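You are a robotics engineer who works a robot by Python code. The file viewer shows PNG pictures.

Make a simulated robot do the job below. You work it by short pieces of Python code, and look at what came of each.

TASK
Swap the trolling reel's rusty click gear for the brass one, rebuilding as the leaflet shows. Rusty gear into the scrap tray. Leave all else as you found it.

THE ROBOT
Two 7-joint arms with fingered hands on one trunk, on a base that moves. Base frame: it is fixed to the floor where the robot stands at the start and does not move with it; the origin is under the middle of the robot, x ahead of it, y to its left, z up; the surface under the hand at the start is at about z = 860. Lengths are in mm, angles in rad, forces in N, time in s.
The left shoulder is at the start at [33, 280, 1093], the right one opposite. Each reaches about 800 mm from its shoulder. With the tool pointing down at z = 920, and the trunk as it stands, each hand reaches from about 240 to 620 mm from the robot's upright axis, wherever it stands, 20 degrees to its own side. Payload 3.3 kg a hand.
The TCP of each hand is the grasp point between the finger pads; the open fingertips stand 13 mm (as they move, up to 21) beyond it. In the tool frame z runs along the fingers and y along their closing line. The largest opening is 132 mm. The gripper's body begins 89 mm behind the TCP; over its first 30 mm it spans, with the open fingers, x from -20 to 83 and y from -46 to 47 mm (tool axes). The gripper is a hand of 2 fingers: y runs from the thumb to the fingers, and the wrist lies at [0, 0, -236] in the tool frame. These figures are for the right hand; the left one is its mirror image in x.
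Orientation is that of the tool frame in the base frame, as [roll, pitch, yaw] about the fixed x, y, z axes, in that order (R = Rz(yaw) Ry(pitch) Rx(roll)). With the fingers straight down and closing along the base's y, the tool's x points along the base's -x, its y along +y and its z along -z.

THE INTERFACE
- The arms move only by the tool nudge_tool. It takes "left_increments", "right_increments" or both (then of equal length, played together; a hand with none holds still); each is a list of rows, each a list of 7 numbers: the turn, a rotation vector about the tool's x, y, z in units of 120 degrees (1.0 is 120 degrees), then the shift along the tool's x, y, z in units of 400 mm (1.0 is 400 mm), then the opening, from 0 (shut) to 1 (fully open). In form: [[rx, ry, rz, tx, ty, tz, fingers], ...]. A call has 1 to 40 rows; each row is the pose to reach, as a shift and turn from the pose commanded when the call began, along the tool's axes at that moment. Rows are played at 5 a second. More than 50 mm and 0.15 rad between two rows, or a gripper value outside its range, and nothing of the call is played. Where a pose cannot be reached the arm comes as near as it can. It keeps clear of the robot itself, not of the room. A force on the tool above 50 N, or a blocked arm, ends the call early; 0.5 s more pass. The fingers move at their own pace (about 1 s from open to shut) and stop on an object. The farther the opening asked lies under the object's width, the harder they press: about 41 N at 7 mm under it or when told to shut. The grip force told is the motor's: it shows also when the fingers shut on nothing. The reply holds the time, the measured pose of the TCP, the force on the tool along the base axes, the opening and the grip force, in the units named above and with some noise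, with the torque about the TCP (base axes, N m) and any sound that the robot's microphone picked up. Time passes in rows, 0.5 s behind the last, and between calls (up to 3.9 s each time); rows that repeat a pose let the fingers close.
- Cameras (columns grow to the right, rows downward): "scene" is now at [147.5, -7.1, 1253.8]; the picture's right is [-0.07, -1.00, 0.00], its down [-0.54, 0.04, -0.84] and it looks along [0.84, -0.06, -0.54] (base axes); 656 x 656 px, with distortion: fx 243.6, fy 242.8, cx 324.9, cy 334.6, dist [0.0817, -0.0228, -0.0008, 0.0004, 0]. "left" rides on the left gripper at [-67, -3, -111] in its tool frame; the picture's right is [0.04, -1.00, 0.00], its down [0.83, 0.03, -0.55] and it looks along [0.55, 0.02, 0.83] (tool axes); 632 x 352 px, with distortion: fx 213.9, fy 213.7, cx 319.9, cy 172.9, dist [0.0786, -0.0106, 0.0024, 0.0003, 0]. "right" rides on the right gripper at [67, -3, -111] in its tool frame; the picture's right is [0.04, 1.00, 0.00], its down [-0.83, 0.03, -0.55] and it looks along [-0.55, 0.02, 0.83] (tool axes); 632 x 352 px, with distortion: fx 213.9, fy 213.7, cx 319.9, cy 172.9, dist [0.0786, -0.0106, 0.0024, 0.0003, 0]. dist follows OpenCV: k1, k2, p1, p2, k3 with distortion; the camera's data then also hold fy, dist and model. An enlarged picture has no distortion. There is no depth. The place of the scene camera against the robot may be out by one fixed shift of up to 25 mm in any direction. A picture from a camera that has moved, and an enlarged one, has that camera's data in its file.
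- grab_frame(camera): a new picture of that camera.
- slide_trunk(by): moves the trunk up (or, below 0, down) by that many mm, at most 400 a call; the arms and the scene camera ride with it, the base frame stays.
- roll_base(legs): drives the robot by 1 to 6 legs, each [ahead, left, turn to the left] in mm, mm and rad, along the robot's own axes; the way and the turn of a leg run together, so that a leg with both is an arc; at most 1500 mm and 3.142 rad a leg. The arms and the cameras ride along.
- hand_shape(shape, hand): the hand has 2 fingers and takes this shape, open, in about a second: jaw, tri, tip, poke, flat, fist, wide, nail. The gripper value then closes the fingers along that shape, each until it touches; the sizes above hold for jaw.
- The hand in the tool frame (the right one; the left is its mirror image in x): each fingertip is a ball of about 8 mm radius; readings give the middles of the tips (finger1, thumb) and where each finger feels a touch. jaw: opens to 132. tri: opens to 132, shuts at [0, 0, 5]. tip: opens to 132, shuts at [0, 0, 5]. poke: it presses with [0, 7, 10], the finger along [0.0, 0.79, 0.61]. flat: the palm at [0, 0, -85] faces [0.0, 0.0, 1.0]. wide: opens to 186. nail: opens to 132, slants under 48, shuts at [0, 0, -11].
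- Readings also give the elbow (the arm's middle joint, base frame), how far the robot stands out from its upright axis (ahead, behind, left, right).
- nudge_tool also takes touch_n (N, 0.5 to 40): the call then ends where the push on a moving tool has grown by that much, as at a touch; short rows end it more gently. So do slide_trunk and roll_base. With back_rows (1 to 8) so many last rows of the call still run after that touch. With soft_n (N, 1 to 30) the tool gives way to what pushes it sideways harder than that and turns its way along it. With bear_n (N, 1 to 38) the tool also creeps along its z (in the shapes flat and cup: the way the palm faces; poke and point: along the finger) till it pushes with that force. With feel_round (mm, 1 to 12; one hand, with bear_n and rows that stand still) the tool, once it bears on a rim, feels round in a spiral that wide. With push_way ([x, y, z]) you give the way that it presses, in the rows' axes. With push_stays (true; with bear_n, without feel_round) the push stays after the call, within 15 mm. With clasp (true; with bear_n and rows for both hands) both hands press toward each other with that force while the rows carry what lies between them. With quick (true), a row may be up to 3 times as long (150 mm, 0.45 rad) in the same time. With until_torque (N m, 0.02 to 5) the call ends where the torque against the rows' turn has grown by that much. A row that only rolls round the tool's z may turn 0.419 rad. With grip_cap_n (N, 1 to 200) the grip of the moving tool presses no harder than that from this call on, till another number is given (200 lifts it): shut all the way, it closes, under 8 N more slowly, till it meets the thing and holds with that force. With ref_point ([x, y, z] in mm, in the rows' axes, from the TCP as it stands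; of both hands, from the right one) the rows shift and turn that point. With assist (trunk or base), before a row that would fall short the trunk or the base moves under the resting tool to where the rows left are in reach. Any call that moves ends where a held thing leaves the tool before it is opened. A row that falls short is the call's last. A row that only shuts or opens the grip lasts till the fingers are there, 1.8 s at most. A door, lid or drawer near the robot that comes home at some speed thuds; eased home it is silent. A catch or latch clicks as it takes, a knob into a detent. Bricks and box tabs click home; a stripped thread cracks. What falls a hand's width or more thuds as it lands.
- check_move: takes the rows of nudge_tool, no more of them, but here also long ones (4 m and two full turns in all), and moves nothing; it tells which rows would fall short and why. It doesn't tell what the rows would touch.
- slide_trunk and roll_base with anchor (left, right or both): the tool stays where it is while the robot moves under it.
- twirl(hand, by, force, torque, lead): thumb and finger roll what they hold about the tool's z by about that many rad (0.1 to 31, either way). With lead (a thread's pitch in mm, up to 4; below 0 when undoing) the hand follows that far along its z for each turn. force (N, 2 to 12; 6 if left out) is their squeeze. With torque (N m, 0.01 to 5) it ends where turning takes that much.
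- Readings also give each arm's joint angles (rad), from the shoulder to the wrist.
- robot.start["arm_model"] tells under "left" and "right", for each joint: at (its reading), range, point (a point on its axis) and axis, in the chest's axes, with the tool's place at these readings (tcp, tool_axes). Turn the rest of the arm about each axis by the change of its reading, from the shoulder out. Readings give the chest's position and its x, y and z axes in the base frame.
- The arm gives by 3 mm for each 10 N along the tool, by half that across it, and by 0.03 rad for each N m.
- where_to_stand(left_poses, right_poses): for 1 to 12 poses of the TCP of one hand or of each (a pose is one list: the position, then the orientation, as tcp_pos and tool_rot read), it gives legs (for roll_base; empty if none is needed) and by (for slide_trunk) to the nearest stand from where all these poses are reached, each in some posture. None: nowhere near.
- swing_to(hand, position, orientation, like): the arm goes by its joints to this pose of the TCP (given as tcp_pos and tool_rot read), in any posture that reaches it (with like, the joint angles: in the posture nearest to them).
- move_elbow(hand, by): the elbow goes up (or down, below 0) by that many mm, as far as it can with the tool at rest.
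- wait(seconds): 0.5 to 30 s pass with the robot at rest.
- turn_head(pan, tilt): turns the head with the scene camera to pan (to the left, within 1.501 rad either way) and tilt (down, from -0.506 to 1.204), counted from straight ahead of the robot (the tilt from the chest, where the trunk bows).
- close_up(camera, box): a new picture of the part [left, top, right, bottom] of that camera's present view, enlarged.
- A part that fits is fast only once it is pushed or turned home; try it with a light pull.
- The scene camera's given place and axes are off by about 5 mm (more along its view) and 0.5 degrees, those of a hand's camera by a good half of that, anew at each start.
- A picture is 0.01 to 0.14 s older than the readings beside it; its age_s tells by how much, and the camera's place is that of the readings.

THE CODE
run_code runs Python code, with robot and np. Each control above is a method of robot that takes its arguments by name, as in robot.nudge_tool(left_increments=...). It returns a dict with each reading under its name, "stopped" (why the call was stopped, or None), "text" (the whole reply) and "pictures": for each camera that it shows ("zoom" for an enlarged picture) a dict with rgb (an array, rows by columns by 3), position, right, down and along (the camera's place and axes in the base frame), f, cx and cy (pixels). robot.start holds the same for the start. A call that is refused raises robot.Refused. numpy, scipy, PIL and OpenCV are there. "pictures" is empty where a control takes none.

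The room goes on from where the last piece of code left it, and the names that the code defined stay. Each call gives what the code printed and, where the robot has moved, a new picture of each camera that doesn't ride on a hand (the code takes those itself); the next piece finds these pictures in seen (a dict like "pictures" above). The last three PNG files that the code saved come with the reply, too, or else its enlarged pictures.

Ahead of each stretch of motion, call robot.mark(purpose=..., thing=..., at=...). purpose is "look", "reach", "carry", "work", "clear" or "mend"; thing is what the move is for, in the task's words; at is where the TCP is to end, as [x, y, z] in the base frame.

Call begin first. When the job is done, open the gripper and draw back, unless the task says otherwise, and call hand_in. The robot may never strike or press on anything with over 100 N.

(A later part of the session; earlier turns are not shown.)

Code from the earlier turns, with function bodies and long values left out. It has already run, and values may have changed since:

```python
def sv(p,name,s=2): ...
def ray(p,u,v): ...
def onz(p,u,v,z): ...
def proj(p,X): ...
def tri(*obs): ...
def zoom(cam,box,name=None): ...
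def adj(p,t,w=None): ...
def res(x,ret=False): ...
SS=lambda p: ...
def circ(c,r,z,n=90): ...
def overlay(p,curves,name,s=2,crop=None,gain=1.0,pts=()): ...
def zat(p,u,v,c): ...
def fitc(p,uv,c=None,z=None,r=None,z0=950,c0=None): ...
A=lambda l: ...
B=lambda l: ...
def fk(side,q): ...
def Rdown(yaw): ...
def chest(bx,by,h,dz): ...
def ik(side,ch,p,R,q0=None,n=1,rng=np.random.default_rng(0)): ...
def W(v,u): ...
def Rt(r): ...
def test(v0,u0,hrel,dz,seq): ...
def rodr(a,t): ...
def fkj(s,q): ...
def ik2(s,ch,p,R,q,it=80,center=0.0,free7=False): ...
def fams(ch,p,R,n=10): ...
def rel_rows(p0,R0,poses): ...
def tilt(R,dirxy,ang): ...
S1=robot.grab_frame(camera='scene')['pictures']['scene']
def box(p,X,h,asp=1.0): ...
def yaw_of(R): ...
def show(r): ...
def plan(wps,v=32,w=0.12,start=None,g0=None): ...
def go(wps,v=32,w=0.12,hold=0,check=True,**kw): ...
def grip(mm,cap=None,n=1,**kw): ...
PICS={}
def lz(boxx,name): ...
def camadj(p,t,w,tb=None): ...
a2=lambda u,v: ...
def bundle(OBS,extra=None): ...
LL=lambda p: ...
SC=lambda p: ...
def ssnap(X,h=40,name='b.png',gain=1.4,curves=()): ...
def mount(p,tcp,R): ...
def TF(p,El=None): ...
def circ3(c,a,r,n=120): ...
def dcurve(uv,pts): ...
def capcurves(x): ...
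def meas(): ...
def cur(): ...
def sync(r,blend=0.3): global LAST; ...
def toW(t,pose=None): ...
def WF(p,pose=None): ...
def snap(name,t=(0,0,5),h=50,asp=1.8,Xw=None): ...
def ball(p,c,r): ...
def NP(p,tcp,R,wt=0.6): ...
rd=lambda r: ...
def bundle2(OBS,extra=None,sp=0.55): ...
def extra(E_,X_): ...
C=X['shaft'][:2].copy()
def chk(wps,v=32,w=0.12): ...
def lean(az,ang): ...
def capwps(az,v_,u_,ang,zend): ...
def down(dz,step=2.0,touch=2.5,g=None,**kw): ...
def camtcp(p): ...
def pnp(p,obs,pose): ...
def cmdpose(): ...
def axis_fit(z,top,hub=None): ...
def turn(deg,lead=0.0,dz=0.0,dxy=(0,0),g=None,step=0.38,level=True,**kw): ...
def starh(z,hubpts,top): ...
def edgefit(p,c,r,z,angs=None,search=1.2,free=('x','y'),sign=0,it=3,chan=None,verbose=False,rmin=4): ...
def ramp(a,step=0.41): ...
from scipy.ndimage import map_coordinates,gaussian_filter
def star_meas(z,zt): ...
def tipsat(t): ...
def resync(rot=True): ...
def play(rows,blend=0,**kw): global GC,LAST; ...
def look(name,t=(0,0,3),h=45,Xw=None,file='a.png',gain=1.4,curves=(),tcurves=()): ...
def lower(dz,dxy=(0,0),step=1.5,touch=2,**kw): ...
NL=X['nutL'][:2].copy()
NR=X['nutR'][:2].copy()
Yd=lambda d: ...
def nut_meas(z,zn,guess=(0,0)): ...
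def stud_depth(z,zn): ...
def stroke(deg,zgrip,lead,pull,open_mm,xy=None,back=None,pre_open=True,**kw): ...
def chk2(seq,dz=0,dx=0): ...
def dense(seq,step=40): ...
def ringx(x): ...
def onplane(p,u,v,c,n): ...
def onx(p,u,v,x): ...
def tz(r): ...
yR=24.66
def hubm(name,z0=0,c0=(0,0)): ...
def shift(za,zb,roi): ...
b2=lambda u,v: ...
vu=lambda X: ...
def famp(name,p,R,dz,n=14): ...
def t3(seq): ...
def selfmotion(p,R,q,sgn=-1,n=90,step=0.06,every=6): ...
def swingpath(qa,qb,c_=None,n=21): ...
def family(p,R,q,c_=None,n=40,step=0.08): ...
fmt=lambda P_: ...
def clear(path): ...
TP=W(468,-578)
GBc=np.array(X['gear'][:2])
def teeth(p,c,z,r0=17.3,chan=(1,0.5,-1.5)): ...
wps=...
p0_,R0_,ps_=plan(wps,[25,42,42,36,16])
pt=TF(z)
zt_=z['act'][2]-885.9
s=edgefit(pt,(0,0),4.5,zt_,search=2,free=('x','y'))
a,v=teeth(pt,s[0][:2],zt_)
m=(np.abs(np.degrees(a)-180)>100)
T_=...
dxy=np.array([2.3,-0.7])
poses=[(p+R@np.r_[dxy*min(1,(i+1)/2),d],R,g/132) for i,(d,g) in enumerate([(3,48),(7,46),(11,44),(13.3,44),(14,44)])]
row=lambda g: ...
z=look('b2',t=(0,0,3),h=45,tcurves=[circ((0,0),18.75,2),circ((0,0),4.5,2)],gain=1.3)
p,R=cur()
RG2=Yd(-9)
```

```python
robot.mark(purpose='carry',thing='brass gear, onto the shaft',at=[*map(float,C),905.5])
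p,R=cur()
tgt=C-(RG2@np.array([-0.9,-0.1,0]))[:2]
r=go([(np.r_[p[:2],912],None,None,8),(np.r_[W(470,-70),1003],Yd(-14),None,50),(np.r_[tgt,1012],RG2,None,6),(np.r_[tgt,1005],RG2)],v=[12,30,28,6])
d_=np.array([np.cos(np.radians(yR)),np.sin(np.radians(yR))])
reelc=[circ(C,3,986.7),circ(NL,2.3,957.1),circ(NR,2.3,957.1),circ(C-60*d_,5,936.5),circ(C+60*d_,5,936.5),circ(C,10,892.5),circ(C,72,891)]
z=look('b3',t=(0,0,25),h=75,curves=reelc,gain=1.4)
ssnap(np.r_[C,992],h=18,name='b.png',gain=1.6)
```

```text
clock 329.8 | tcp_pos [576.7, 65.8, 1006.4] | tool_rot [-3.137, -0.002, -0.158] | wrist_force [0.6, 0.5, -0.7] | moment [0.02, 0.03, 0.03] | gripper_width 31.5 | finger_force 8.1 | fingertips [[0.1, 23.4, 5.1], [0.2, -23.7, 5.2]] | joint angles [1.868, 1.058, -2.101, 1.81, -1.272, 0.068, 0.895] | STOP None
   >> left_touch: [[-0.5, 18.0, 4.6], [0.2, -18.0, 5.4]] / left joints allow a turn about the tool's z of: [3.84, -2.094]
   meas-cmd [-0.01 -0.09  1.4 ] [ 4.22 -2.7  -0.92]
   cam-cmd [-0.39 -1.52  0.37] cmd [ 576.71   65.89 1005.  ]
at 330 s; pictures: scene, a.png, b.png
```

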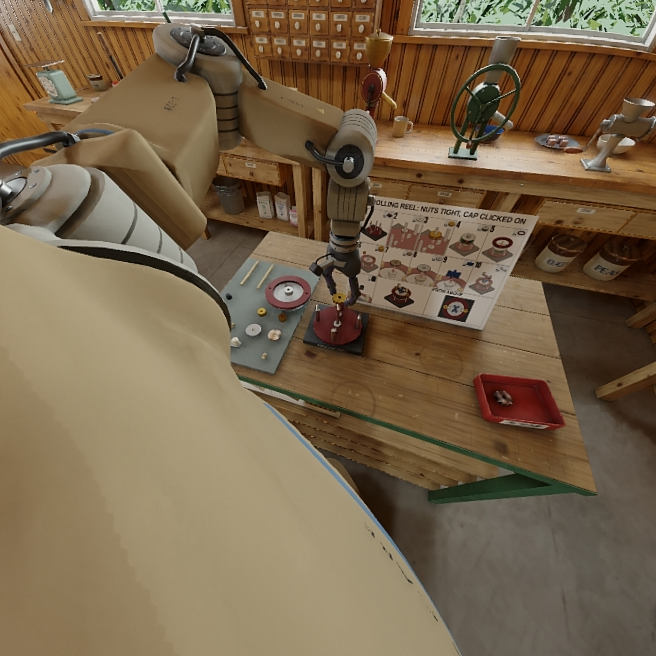

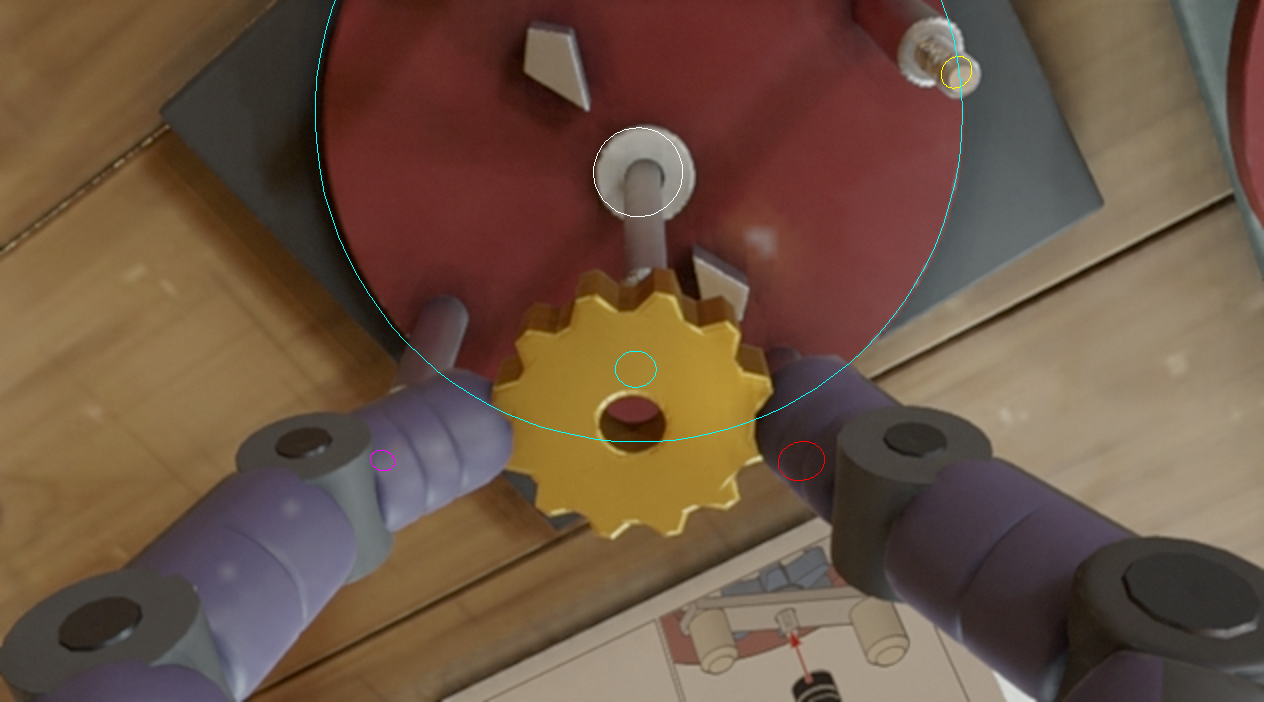

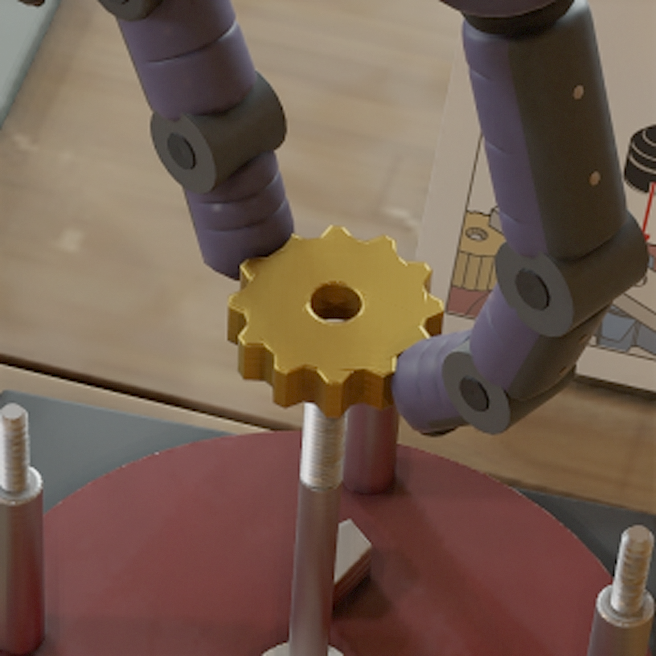

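```python
def lat(p,c,r,zs,search=1.6):
    o=np.array(p['position']);c=np.array(c,float);d=c-o[:2];d/=np.linalg.norm(d);n=np.array([-d[1],d[0]])
    img=gaussian_filter(p['rgb'].astype(float),(0.7,0.7,0));out=[]
    for z_ in zs:
        e=[]
        for sg in (-1,1):
            ss=sg*r+np.linspace(-search,search,65);g=0
            for dz in (-1,-.5,0,.5,1):
                uv=proj(p,np.c_[c+ss[:,None]*n,z_+dz+0*ss])
                g=g+np.stack([map_coordinates(img[...,j],uv[:,::-1].T,order=1) for j in range(3)],1)
            m=np.linalg.norm(np.gradient(gaussian_filter(g,(2,0)),axis=0),axis=1);e.append(ss[int(np.argmax(m))])
        out.append((z_,(e[0]+e[1])/2,(e[1]-e[0])/2))
    return n,np.array(out)
pt=TF(z)
hg=edgefit(pt,(-0.9,0),4.5,2.2,search=1.2,free=('x','y'));print('hole (tool)',hg)
n,o=lat(pt,(0,-1.2),4,[58,64,70,78,86,94,102]);print(n,o.T)
p,R=cur();Rm=meas()[1]
st_=edgefit(pt,(R.T@(np.r_[NL,957.1]-z['act']))[:2],2.2,z['act'][2]-957.1,search=1.5,free=('x','y'));print('stud',st_,'-> C in tool',st_[0][:2]+(R.T@np.r_[C-NL,0])[:2])
zs=zoom('scene',box(SC(S1),np.r_[C,985],22));ps=SC(zs)
n2,o2=lat(ps,C,4,[935,945,955,962,968,972]);print(n2,o2.T)
h2=edgefit(ps,C+[0,-0.5],4.5,z['act'][2]-2.2,search=1.5,free=('x','y'));print('hole scene',h2,(h2[0][:2]-C)@n2)
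```

```text
hole (tool) (array([-1.1 ,  0.18,  4.5 ,  2.2 ]), 0.017, 90)
[-0.04  1.  ] [[ 58.    64.    70.    78.    86.    94.   102.  ]
 [ -1.45  -0.83  -0.35  -0.3   -0.3    0.05   0.65]
 [  4.     3.42   3.95   3.8    5.1    4.     4.7 ]]
stud (array([-32.96, -51.83,   2.2 ,  48.79]), 0.055, 90) -> C in tool [ 0.34 -1.79]
[-0.55  0.83] [[935.   945.   955.   962.   968.   972.  ]
 [  0.37  -0.3    0.28   0.35   0.27   0.73]
 [  3.97   4.75   3.88   4.     4.03   3.67]]
hole scene (array([ 574.65,   65.62,    4.5 , 1003.69]), 0.103, 90) 0.23277795431365533
at 330 s; pictures: 634_zoom.png
```

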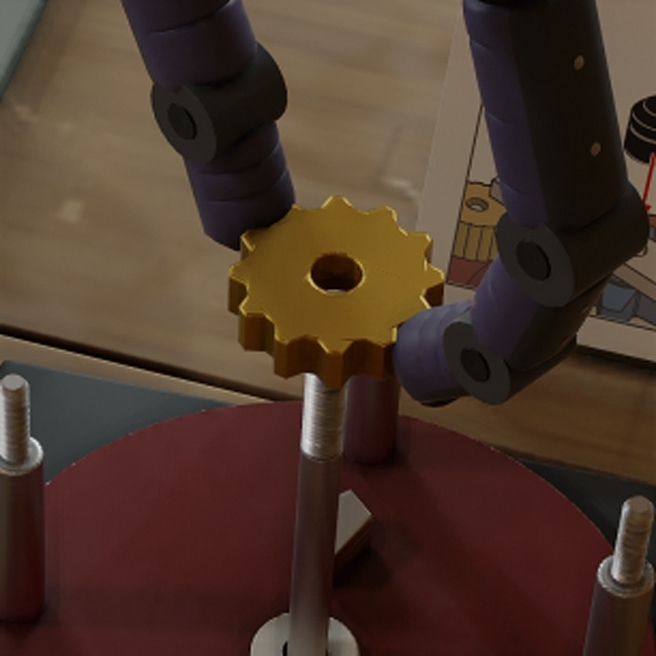

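```python
p,R=cur()
r=play(rel_rows(p,R,[(p+R@np.array([1.5,-1.7,2.0]),R,0),(p+R@np.array([1.5,-1.7,4.2]),R,0)]))
def align(rh,zh,c0=(0,0),zs=(58,64,70,78),stud=True):
    z=look('al',t=(0,0,22),h=75,curves=reelc,gain=1.4);pt=TF(z);p,R=cur()
    hg=edgefit(pt,c0,rh,zh,search=1.5,free=('x','y'));print('hole (tool)',hg)
    Ct=R.T@(np.r_[C,960]-z['act'])
    if len(zs):
        n,o=lat(pt,Ct[:2],4,zs);print('shaft y',Ct[1]+o[:,1],o[:,2])
    if stud:
        for N_ in (NL,NR):
            try:
                s=edgefit(pt,(R.T@(np.r_[N_,957.1]-z['act']))[:2],2.2,z['act'][2]-957.1,search=1.5,free=('x','y'));print('stud',s[1:],'-> C in tool',s[0][:2]+(R.T@np.r_[C-N_,0])[:2])
            except Exception as e: print('stud not seen')
    zs_=zoom('scene',box(SC(S1),np.r_[C,z['act'][2]-15],22));ps=SC(zs_);overlay(ps,[],'b.png',s=1,gain=1.6)
    n2,o2=lat(ps,C,4,[935,955,962,968])
    h2=edgefit(ps,(z['act']+R@np.r_[hg[0][:2],zh])[:2]+0.3*n2,rh,z['act'][2]-zh,search=1.5,free=('x','y'))
    print('scene: shaft',o2[:,1],'hole',(h2[0][:2]-C)@n2,h2[1:],'n2 in tool',(R.T@np.r_[n2,0])[:2]);return z
z=align(4.5,2.2,(-1.1,0.2))
```

```text
clock 330.6 | tcp_pos [578.5, 67.5, 1000.2] | tool_rot [-3.137, -0.002, -0.158] | wrist_force [-1.0, -0.7, -1.6] | moment [-0.01, -0.02, 0.0] | gripper_width 31.5 | finger_force 7.8 | fingertips [[0.1, 23.4, 5.1], [0.2, -23.7, 5.2]] | joint angles [1.855, 1.059, -2.103, 1.799, -1.262, 0.061, 0.883] | STOP None
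   >> left_touch: [[-0.2, 17.5, 5.1], [0.3, -18.3, 4.5]] / left joints allow a turn about the tool's z of: [3.84, -2.094]
   meas-cmd [ 0.04  0.17 -0.6 ] [ 4.22 -2.7  -0.92]
   cam-cmd [-1.38 -0.95 -0.66] cmd [ 578.46   67.33 1000.8 ]
hole (tool) (array([-1.09,  0.19,  4.5 ,  2.2 ]), 0.019, 90)
shaft y [0.31 0.46 0.48 0.76] [3.5  3.65 3.72 4.9 ]
stud (0.047, 90) -> C in tool [-0.35  1.02]
stud (0.016, 41) -> C in tool [-2.86  1.91]
scene: shaft [0.43 0.33 0.4  0.32] hole 1.5813612503637078 (0.087, 90) n2 in tool [-0.68 -0.74]
at 331 s; pictures: scene, a.png, b.png
```

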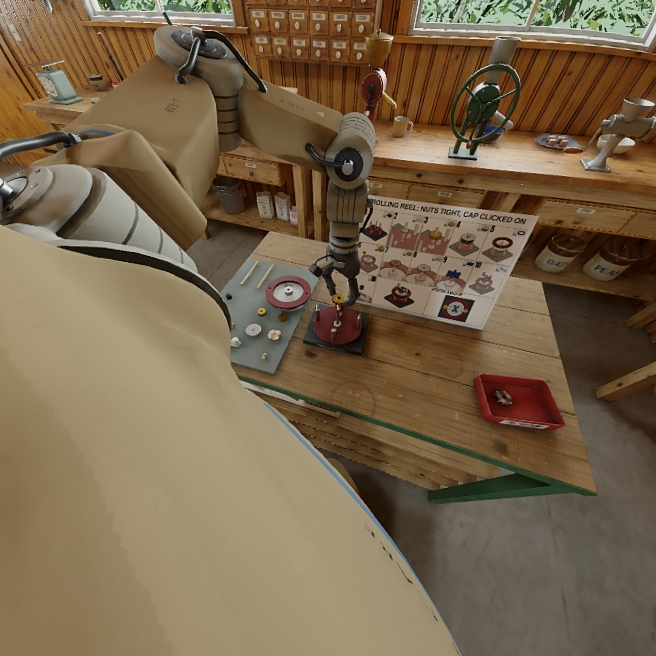

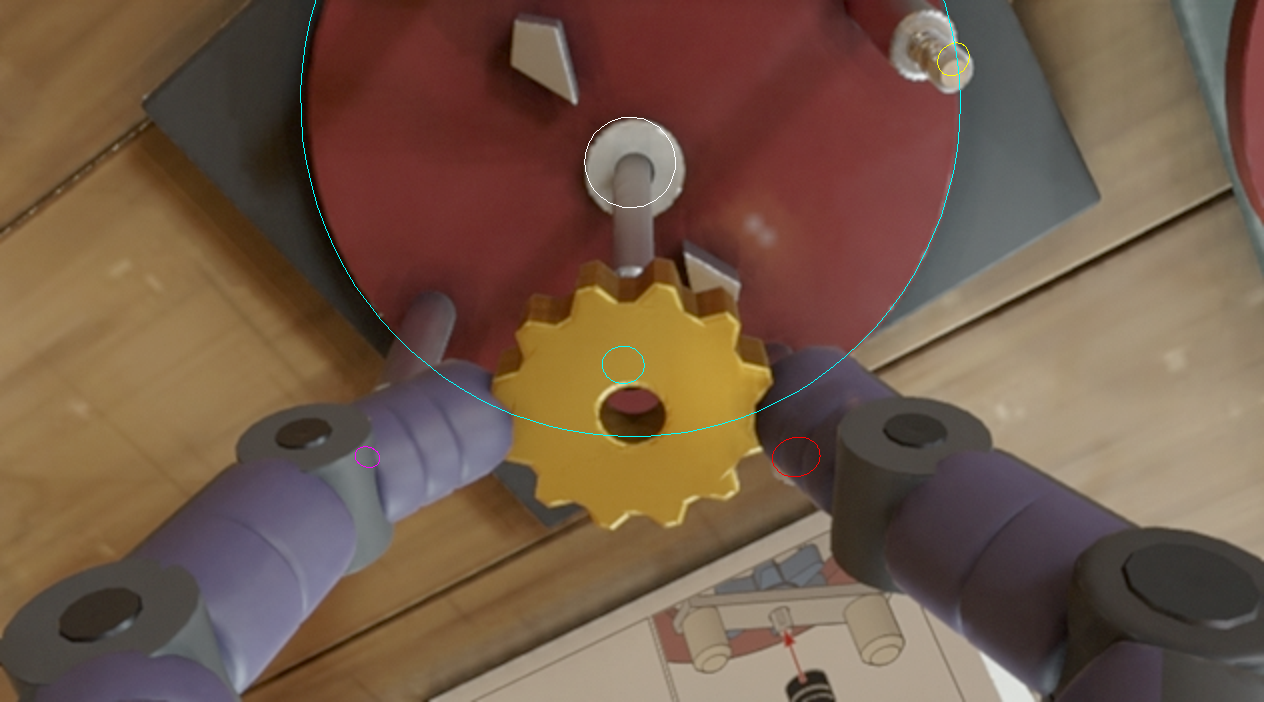

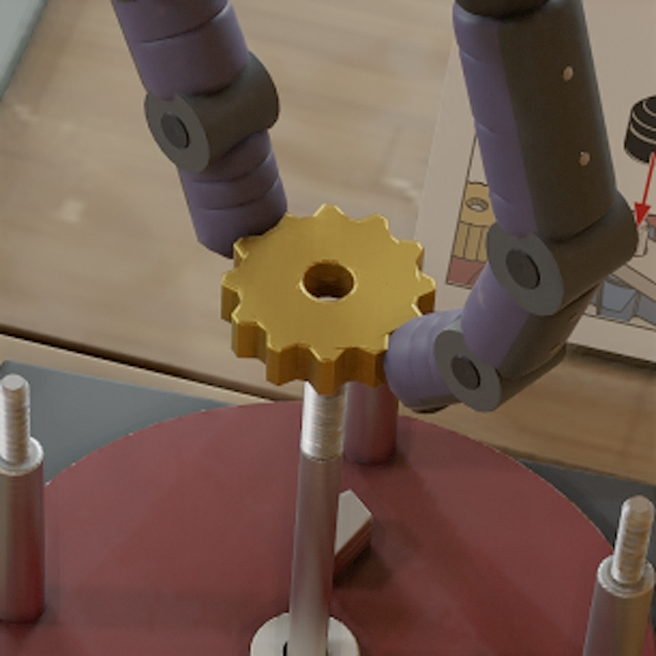

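```python
r=lower(15,dxy=(0.9,0.6),step=1.5,touch=2)
z=look('b4',t=(0,0,5),h=45,gain=1.3)
```

```text
clock 332.7 | tcp_pos [580.2, 66.6, 991.9] | tool_rot [-3.137, -0.002, -0.158] | wrist_force [-3.5, 0.4, -0.9] | moment [-0.01, 0.05, 0.01] | gripper_width 31.5 | finger_force 8.2 | fingertips [[0.1, 23.4, 5.1], [0.2, -23.7, 5.2]] | joint angles [1.824, 1.045, -2.105, 1.775, -1.237, 0.052, 0.874] | STOP stopped in row 8 (left hand): the force on the tool changed by as much as was asked; the commanded pose now lies on the row's line, as far along as the tool got
   >> left_touch: [[-0.6, 17.9, 5.6], [0.8, -18.6, 4.0]] / left joints allow a turn about the tool's z of: [3.84, -2.094] / stopped in row 8 (left hand): the force on the tool changed by as much as was asked; the commanded pose now lies on the row's line, as far along as the tool got
   resync [579.    66.88 992.15] moved [-0.26  0.27  6.35] 
   meas-cmd [ 1.2  -0.28 -0.25] [ 4.22 -2.7  -0.92]
   cam-cmd [ 0.09 -0.51 -1.56] cmd [579.    66.88 992.15]
at 333 s; pictures: scene, a.png
```

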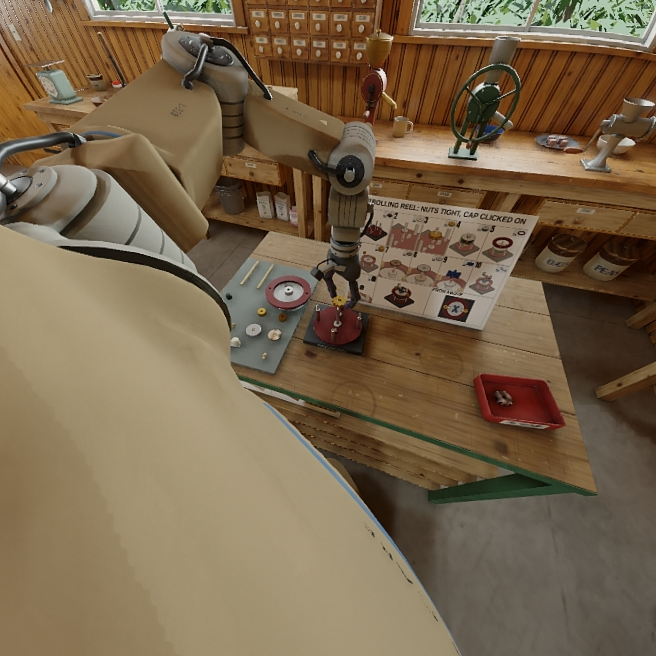

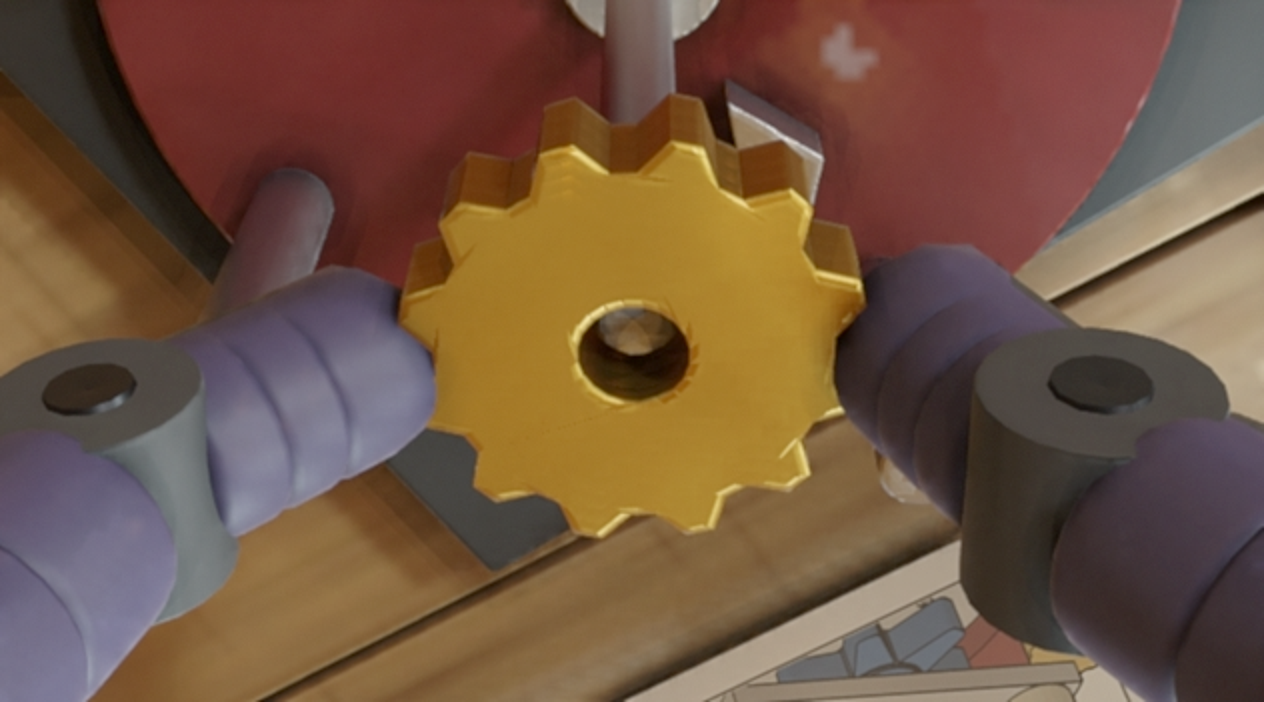

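```python
p,R=cur()
zs_=[990,985,977,967,956,945,934,925,918,914]
poses=[(np.r_[np.array([577.9,66.8])+(np.array([577.3,66.5])-[577.9,66.8])*i/9,z_],R,0) for i,z_ in enumerate(zs_)]
r=play(rel_rows(p,R,poses))
z=look('b5',t=(0,0,5),h=50,gain=1.3)
print(edgefit(TF(z),(-1,0),4.5,2.2,angs=list(range(100,261,4)),search=1.5,free=('x','y')))
```

```text
clock 335.1 | tcp_pos [575.5, 66.4, 913.2] | tool_rot [-3.137, -0.002, -0.158] | wrist_force [2.4, 1.2, 0.4] | moment [-0.01, 0.01, -0.02] | gripper_width 31.4 | finger_force 8.1 | fingertips [[0.1, 23.4, 5.1], [-0.1, -24.8, 4.6]] | joint angles [1.592, 0.991, -2.126, 1.656, -1.031, -0.042, 0.822] | STOP None
   >> left_touch: [[-0.3, 18.1, 4.1], [-0.5, -18.6, 4.3]] / left joints allow a turn about the tool's z of: [3.84, -2.269]
   meas-cmd [-1.8 -0.1 -0.8] [ 4.22 -2.7  -0.92]
   cam-cmd [-0.35 -0.64 -2.47] cmd [577.3  66.5 914. ]
(array([-0.55, -0.18,  4.5 ,  2.2 ]), 0.061, 41)
at 335 s; pictures: scene, a.png
```

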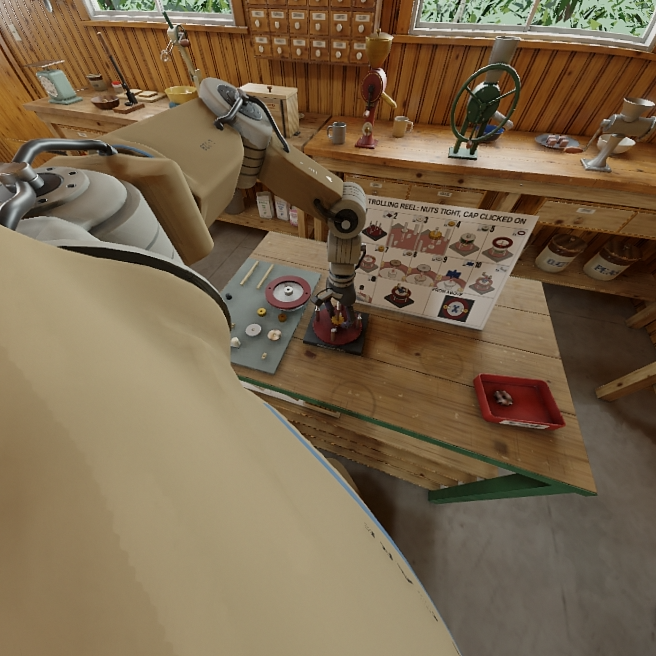

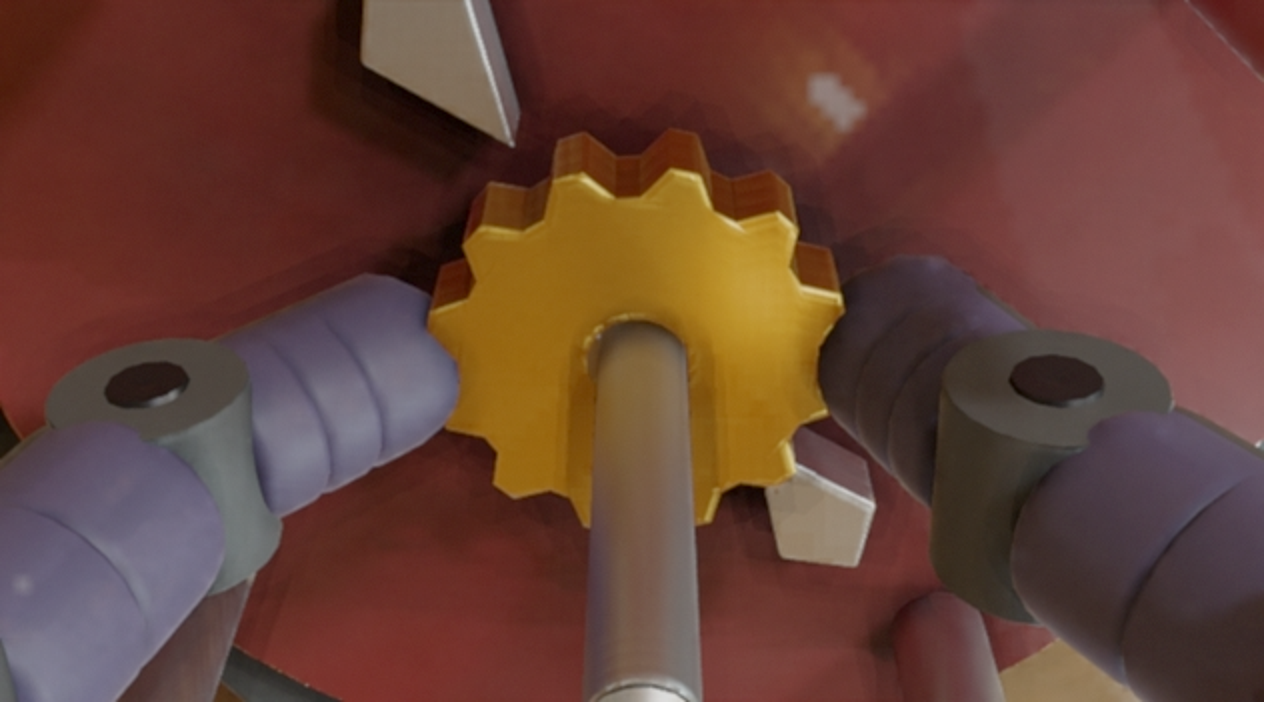

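```python
r=lower(11,dxy=(0.5,-0.3),step=2,touch=3)
z=look('b6',t=(0,0,3),h=50,gain=1.4)
ssnap(np.r_[C,900],h=22,name='b.png',gain=2.0)
```

```text
clock 336.9 | tcp_pos [577.8, 66.8, 904.6] | tool_rot [-3.137, -0.002, -0.158] | wrist_force [-0.4, 0.8, -0.1] | moment [-0.03, 0.0, 0.04] | gripper_width 30.9 | finger_force 8.0 | fingertips [[0.1, 23.4, 5.1], [-0.1, -24.8, 4.6]] | joint angles [1.566, 0.984, -2.126, 1.632, -1.009, -0.044, 0.808] | STOP stopped in row 6 (left hand): the force on the tool changed by as much as was asked; the commanded pose now lies on the row's line, as far along as the tool got
   >> left_touch: [[-0.3, 18.2, 6.5], [0.4, -18.6, 5.4]] / left joints allow a turn about the tool's z of: [3.84, -2.269] / stopped in row 6 (left hand): the force on the tool changed by as much as was asked; the commanded pose now lies on the row's line, as far along as the tool got
   resync [578.06  66.64 905.18] moved [ 0.22 -0.08  2.18] 
   meas-cmd [-0.26  0.16 -0.58] [ 4.22 -2.7  -0.92]
   cam-cmd [-1.06 -0.75 -0.76] cmd [578.06  66.64 905.18]
at 337 s; pictures: scene, a.png, b.png
```

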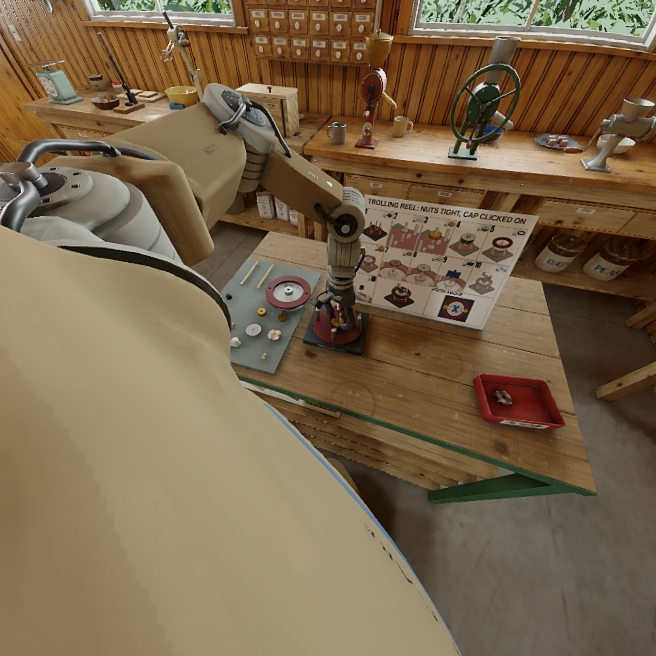

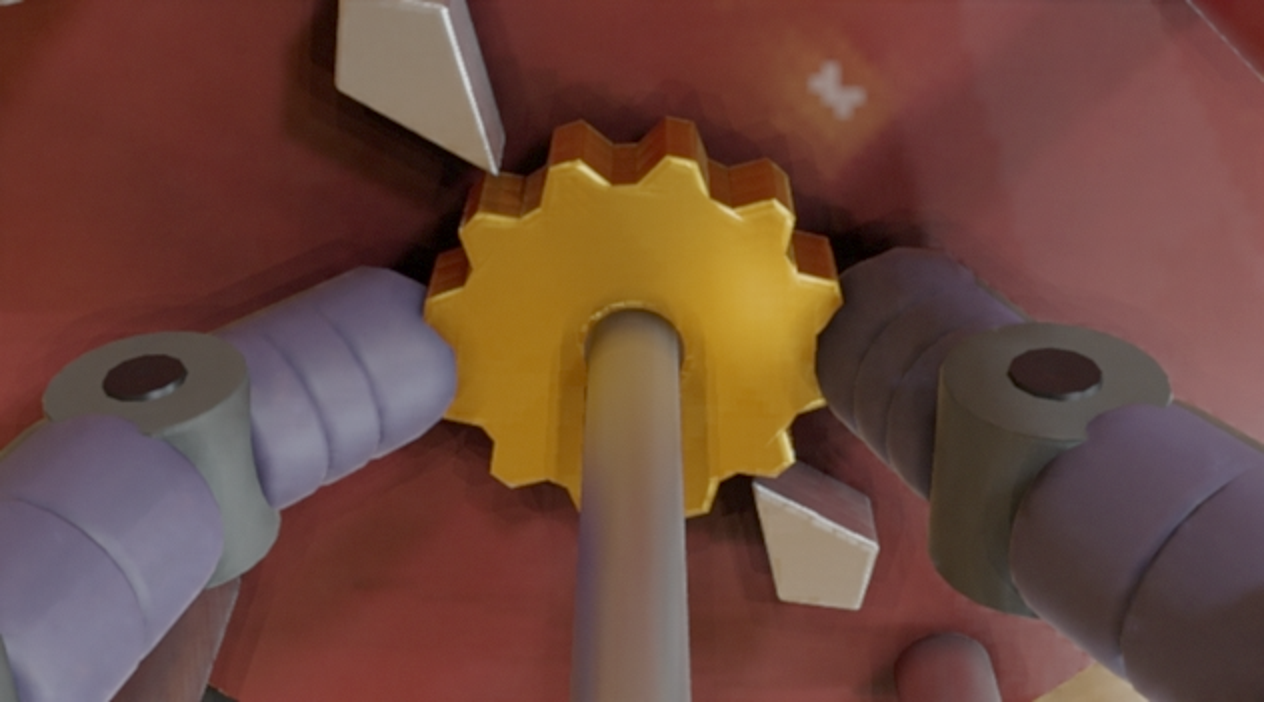

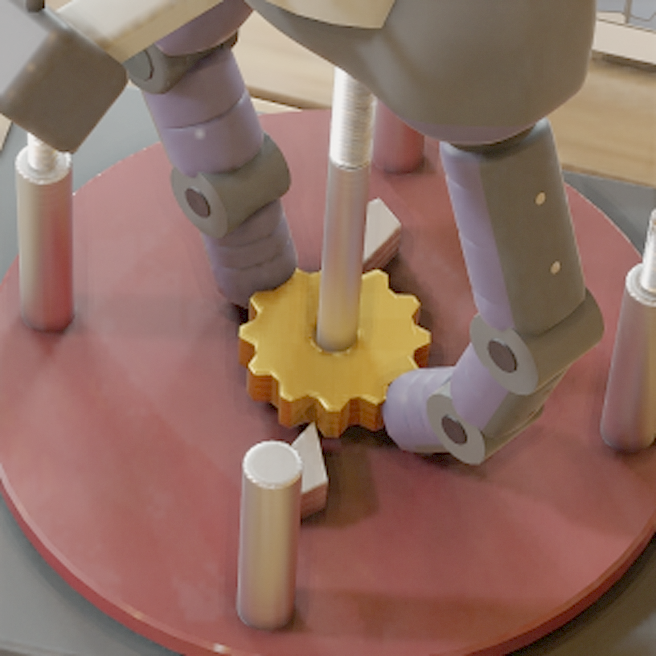

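```python
robot.mark(purpose='clear',thing='brass gear, seated',at=[*map(float,C),1008.0])
r=grip(47)
def ringm(z,zh,h1=(0,60),h2=(0,-60),c0=(0,0),search=1.5):
    pt=TF(z)
    b=edgefit(pt,c0,4.5,zh,search=search,free=('x','y'))
    a=edgefit(pt,h1,3.5,zh+4.4,search=search,free=('x','y'),chan=(1,-0.6,-0.4),rmin=1)
    c=edgefit(pt,h2,3.5,zh+4.4,search=search,free=('x','y'),chan=(1,-0.6,-0.4),rmin=1)
    d=a[0][:2]-c[0][:2];m=(a[0][:2]+c[0][:2])/2
    print('bore',b[0][:2],b[1:],'holes',a[0][:2],a[1:],c[0][:2],c[1:],'span %.2f'%np.linalg.norm(d),'mid-bore',m-b[0][:2],'angle %.2f'%np.degrees(np.arctan2(d[0],d[1])))
    overlay(pt,[circ(b[0][:2],4.5,zh),circ(a[0][:2],3.5,zh+4.4),circ(c[0][:2],3.5,zh+4.4),circ(m,47,zh+4.4),circ(m,72,zh+4.4)],'a.png',gain=1.4)
    return b[0][:2],m,np.degrees(np.arctan2(d[0],d[1]))
zp=PICS['spool_park'];pt=TF(zp);zh=zp['act'][2]-915.0
g=[onz(pt,*a2(*q),zz)[:2] for q,zz in(((635,360),zh),((350,376),zh+4.4),((947,318),zh+4.4))];print(zh,g)
b_,m_,an_=ringm(zp,zh,g[1],g[2],g[0])
zr=PICS['ring_ref'];pt=TF(zr)
g=[onz(pt,*a2(*q),zz)[:2] for q,zz in(((631,379),0),((268,374),4.4),((1030,343),4.4))]
ringm(zr,0,g[1],g[2],g[0])
```

```text
clock 338.3 | tcp_pos [577.7, 66.4, 904.8] | tool_rot [-3.137, -0.002, -0.158] | wrist_force [-0.5, 0.4, 0.0] | moment [-0.01, 0.0, 0.0] | gripper_width 48.9 | finger_force 0.2 | fingertips [[-0.3, 34.1, 6.3], [0.5, -32.2, 5.4]] | joint angles [1.566, 0.983, -2.124, 1.632, -1.011, -0.044, 0.808] | STOP None
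   >> left_mean force: [0.12, 0.48, 0.44] / left_touch: [[-1.7, 34.9, 15.4], -] / left joints allow a turn about the tool's z of: [3.84, -2.269]
   meas-cmd [-0.36 -0.24 -0.38] [ 4.22 -2.7  -0.92]
77.67555316487551 [array([ 0.91, -0.49]), array([ 3.64, 57.29]), array([ -3.58, -61.6 ])]
bore [ 0.92 -0.55] (0.017, 90) holes [ 3.85 57.62] (0.001, 90) [ -3.48 -61.61] (0.0, 90) span 119.45 mid-bore [-0.74 -1.44] angle 3.52
bore [-0.11  0.43] (0.045, 90) holes [-0.67 56.99] (0.03, 83) [ -1.56 -60.  ] (0.008, 90) span 116.99 mid-bore [-1.   -1.94] angle 0.43
at 338 s; pictures: scene, a.png
```

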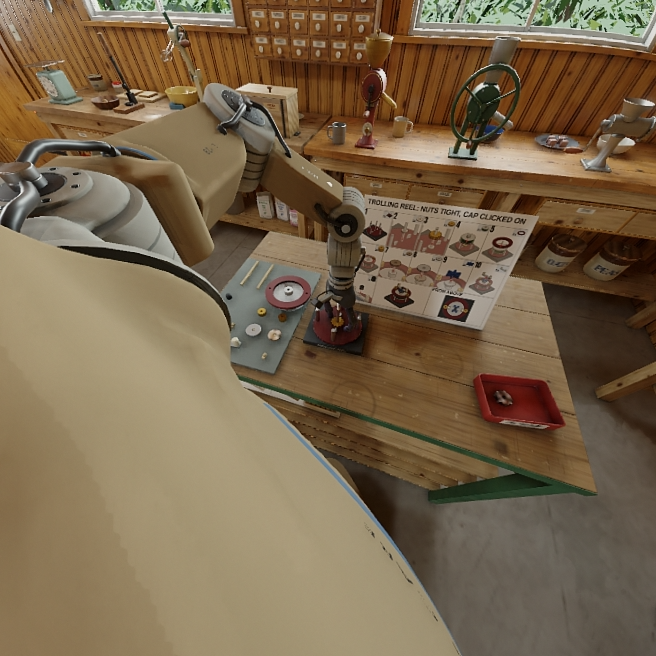

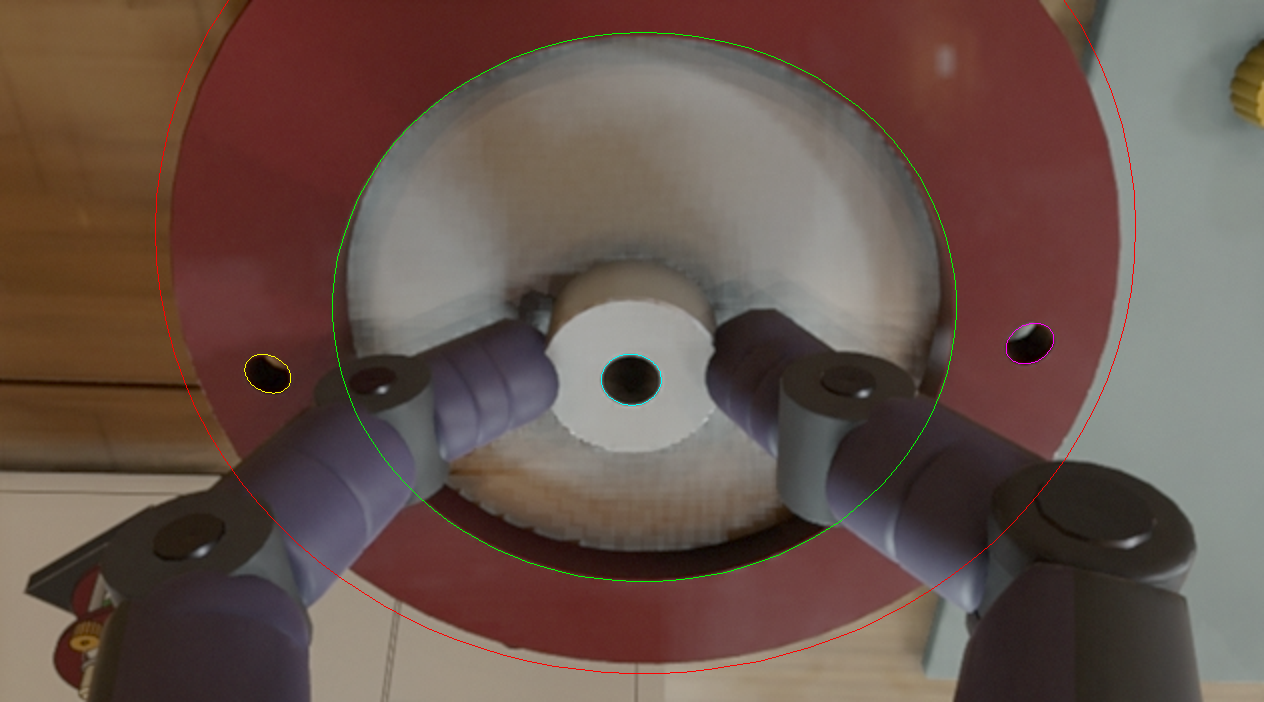

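```python
p,R=cur();SPc=np.array([574.0,258.5]);RS=Yd(28.0)
robot.mark(purpose='reach',thing='spool hub (spool with the red ring on it)',at=[*map(float,SPc),915.5])
r=go([(np.r_[p[:2]+[-1,0],1010],None,44,8),(np.r_[SPc,985],RS,39,45),(np.r_[SPc,921],RS,38)],v=[26,32,22])
z=look('s0',t=(0,0,12),h=85)
pt=TF(z);zh=z['act'][2]-915
print(zh,edgefit(pt,(0,0),4.5,zh,search=2.5,free=('x','y')),edgefit(pt,(0,0),4.5,zh,search=2.5,free=('x','y','z')))
zs=ssnap(np.r_[C,900],h=22,name='b.png',gain=2.0,curves=[circ(C+0.35*n2,18.75,903)])
```

```text
clock 341.8 | tcp_pos [573.2, 258.7, 920.2] | tool_rot [-3.141, -0.002, 0.487] | wrist_force [1.1, 0.0, 0.3] | moment [-0.01, 0.02, 0.02] | gripper_width 38.4 | finger_force 0.1 | fingertips [[0.5, 27.4, 5.2], [-0.9, -28.1, 5.0]] | joint angles [1.578, 1.332, -2.121, 1.307, -1.04, 0.133, 0.829] | STOP None
   >> left joints allow a turn about the tool's z of: [3.84, -2.269]
   meas-cmd [-0.8  0.2 -0.8] [ 1.46 -1.49 -1.69]
   cam-cmd [-1.88 -1.14 -1.17] cmd [574.  258.5 921. ]
5.013912235971247 (array([1.14, 0.13, 4.5 , 5.01]), 0.058, 90) (array([1.96, 0.17, 4.5 , 6.39]), 0.006, 90)
at 342 s; pictures: scene, a.png, b.png
```

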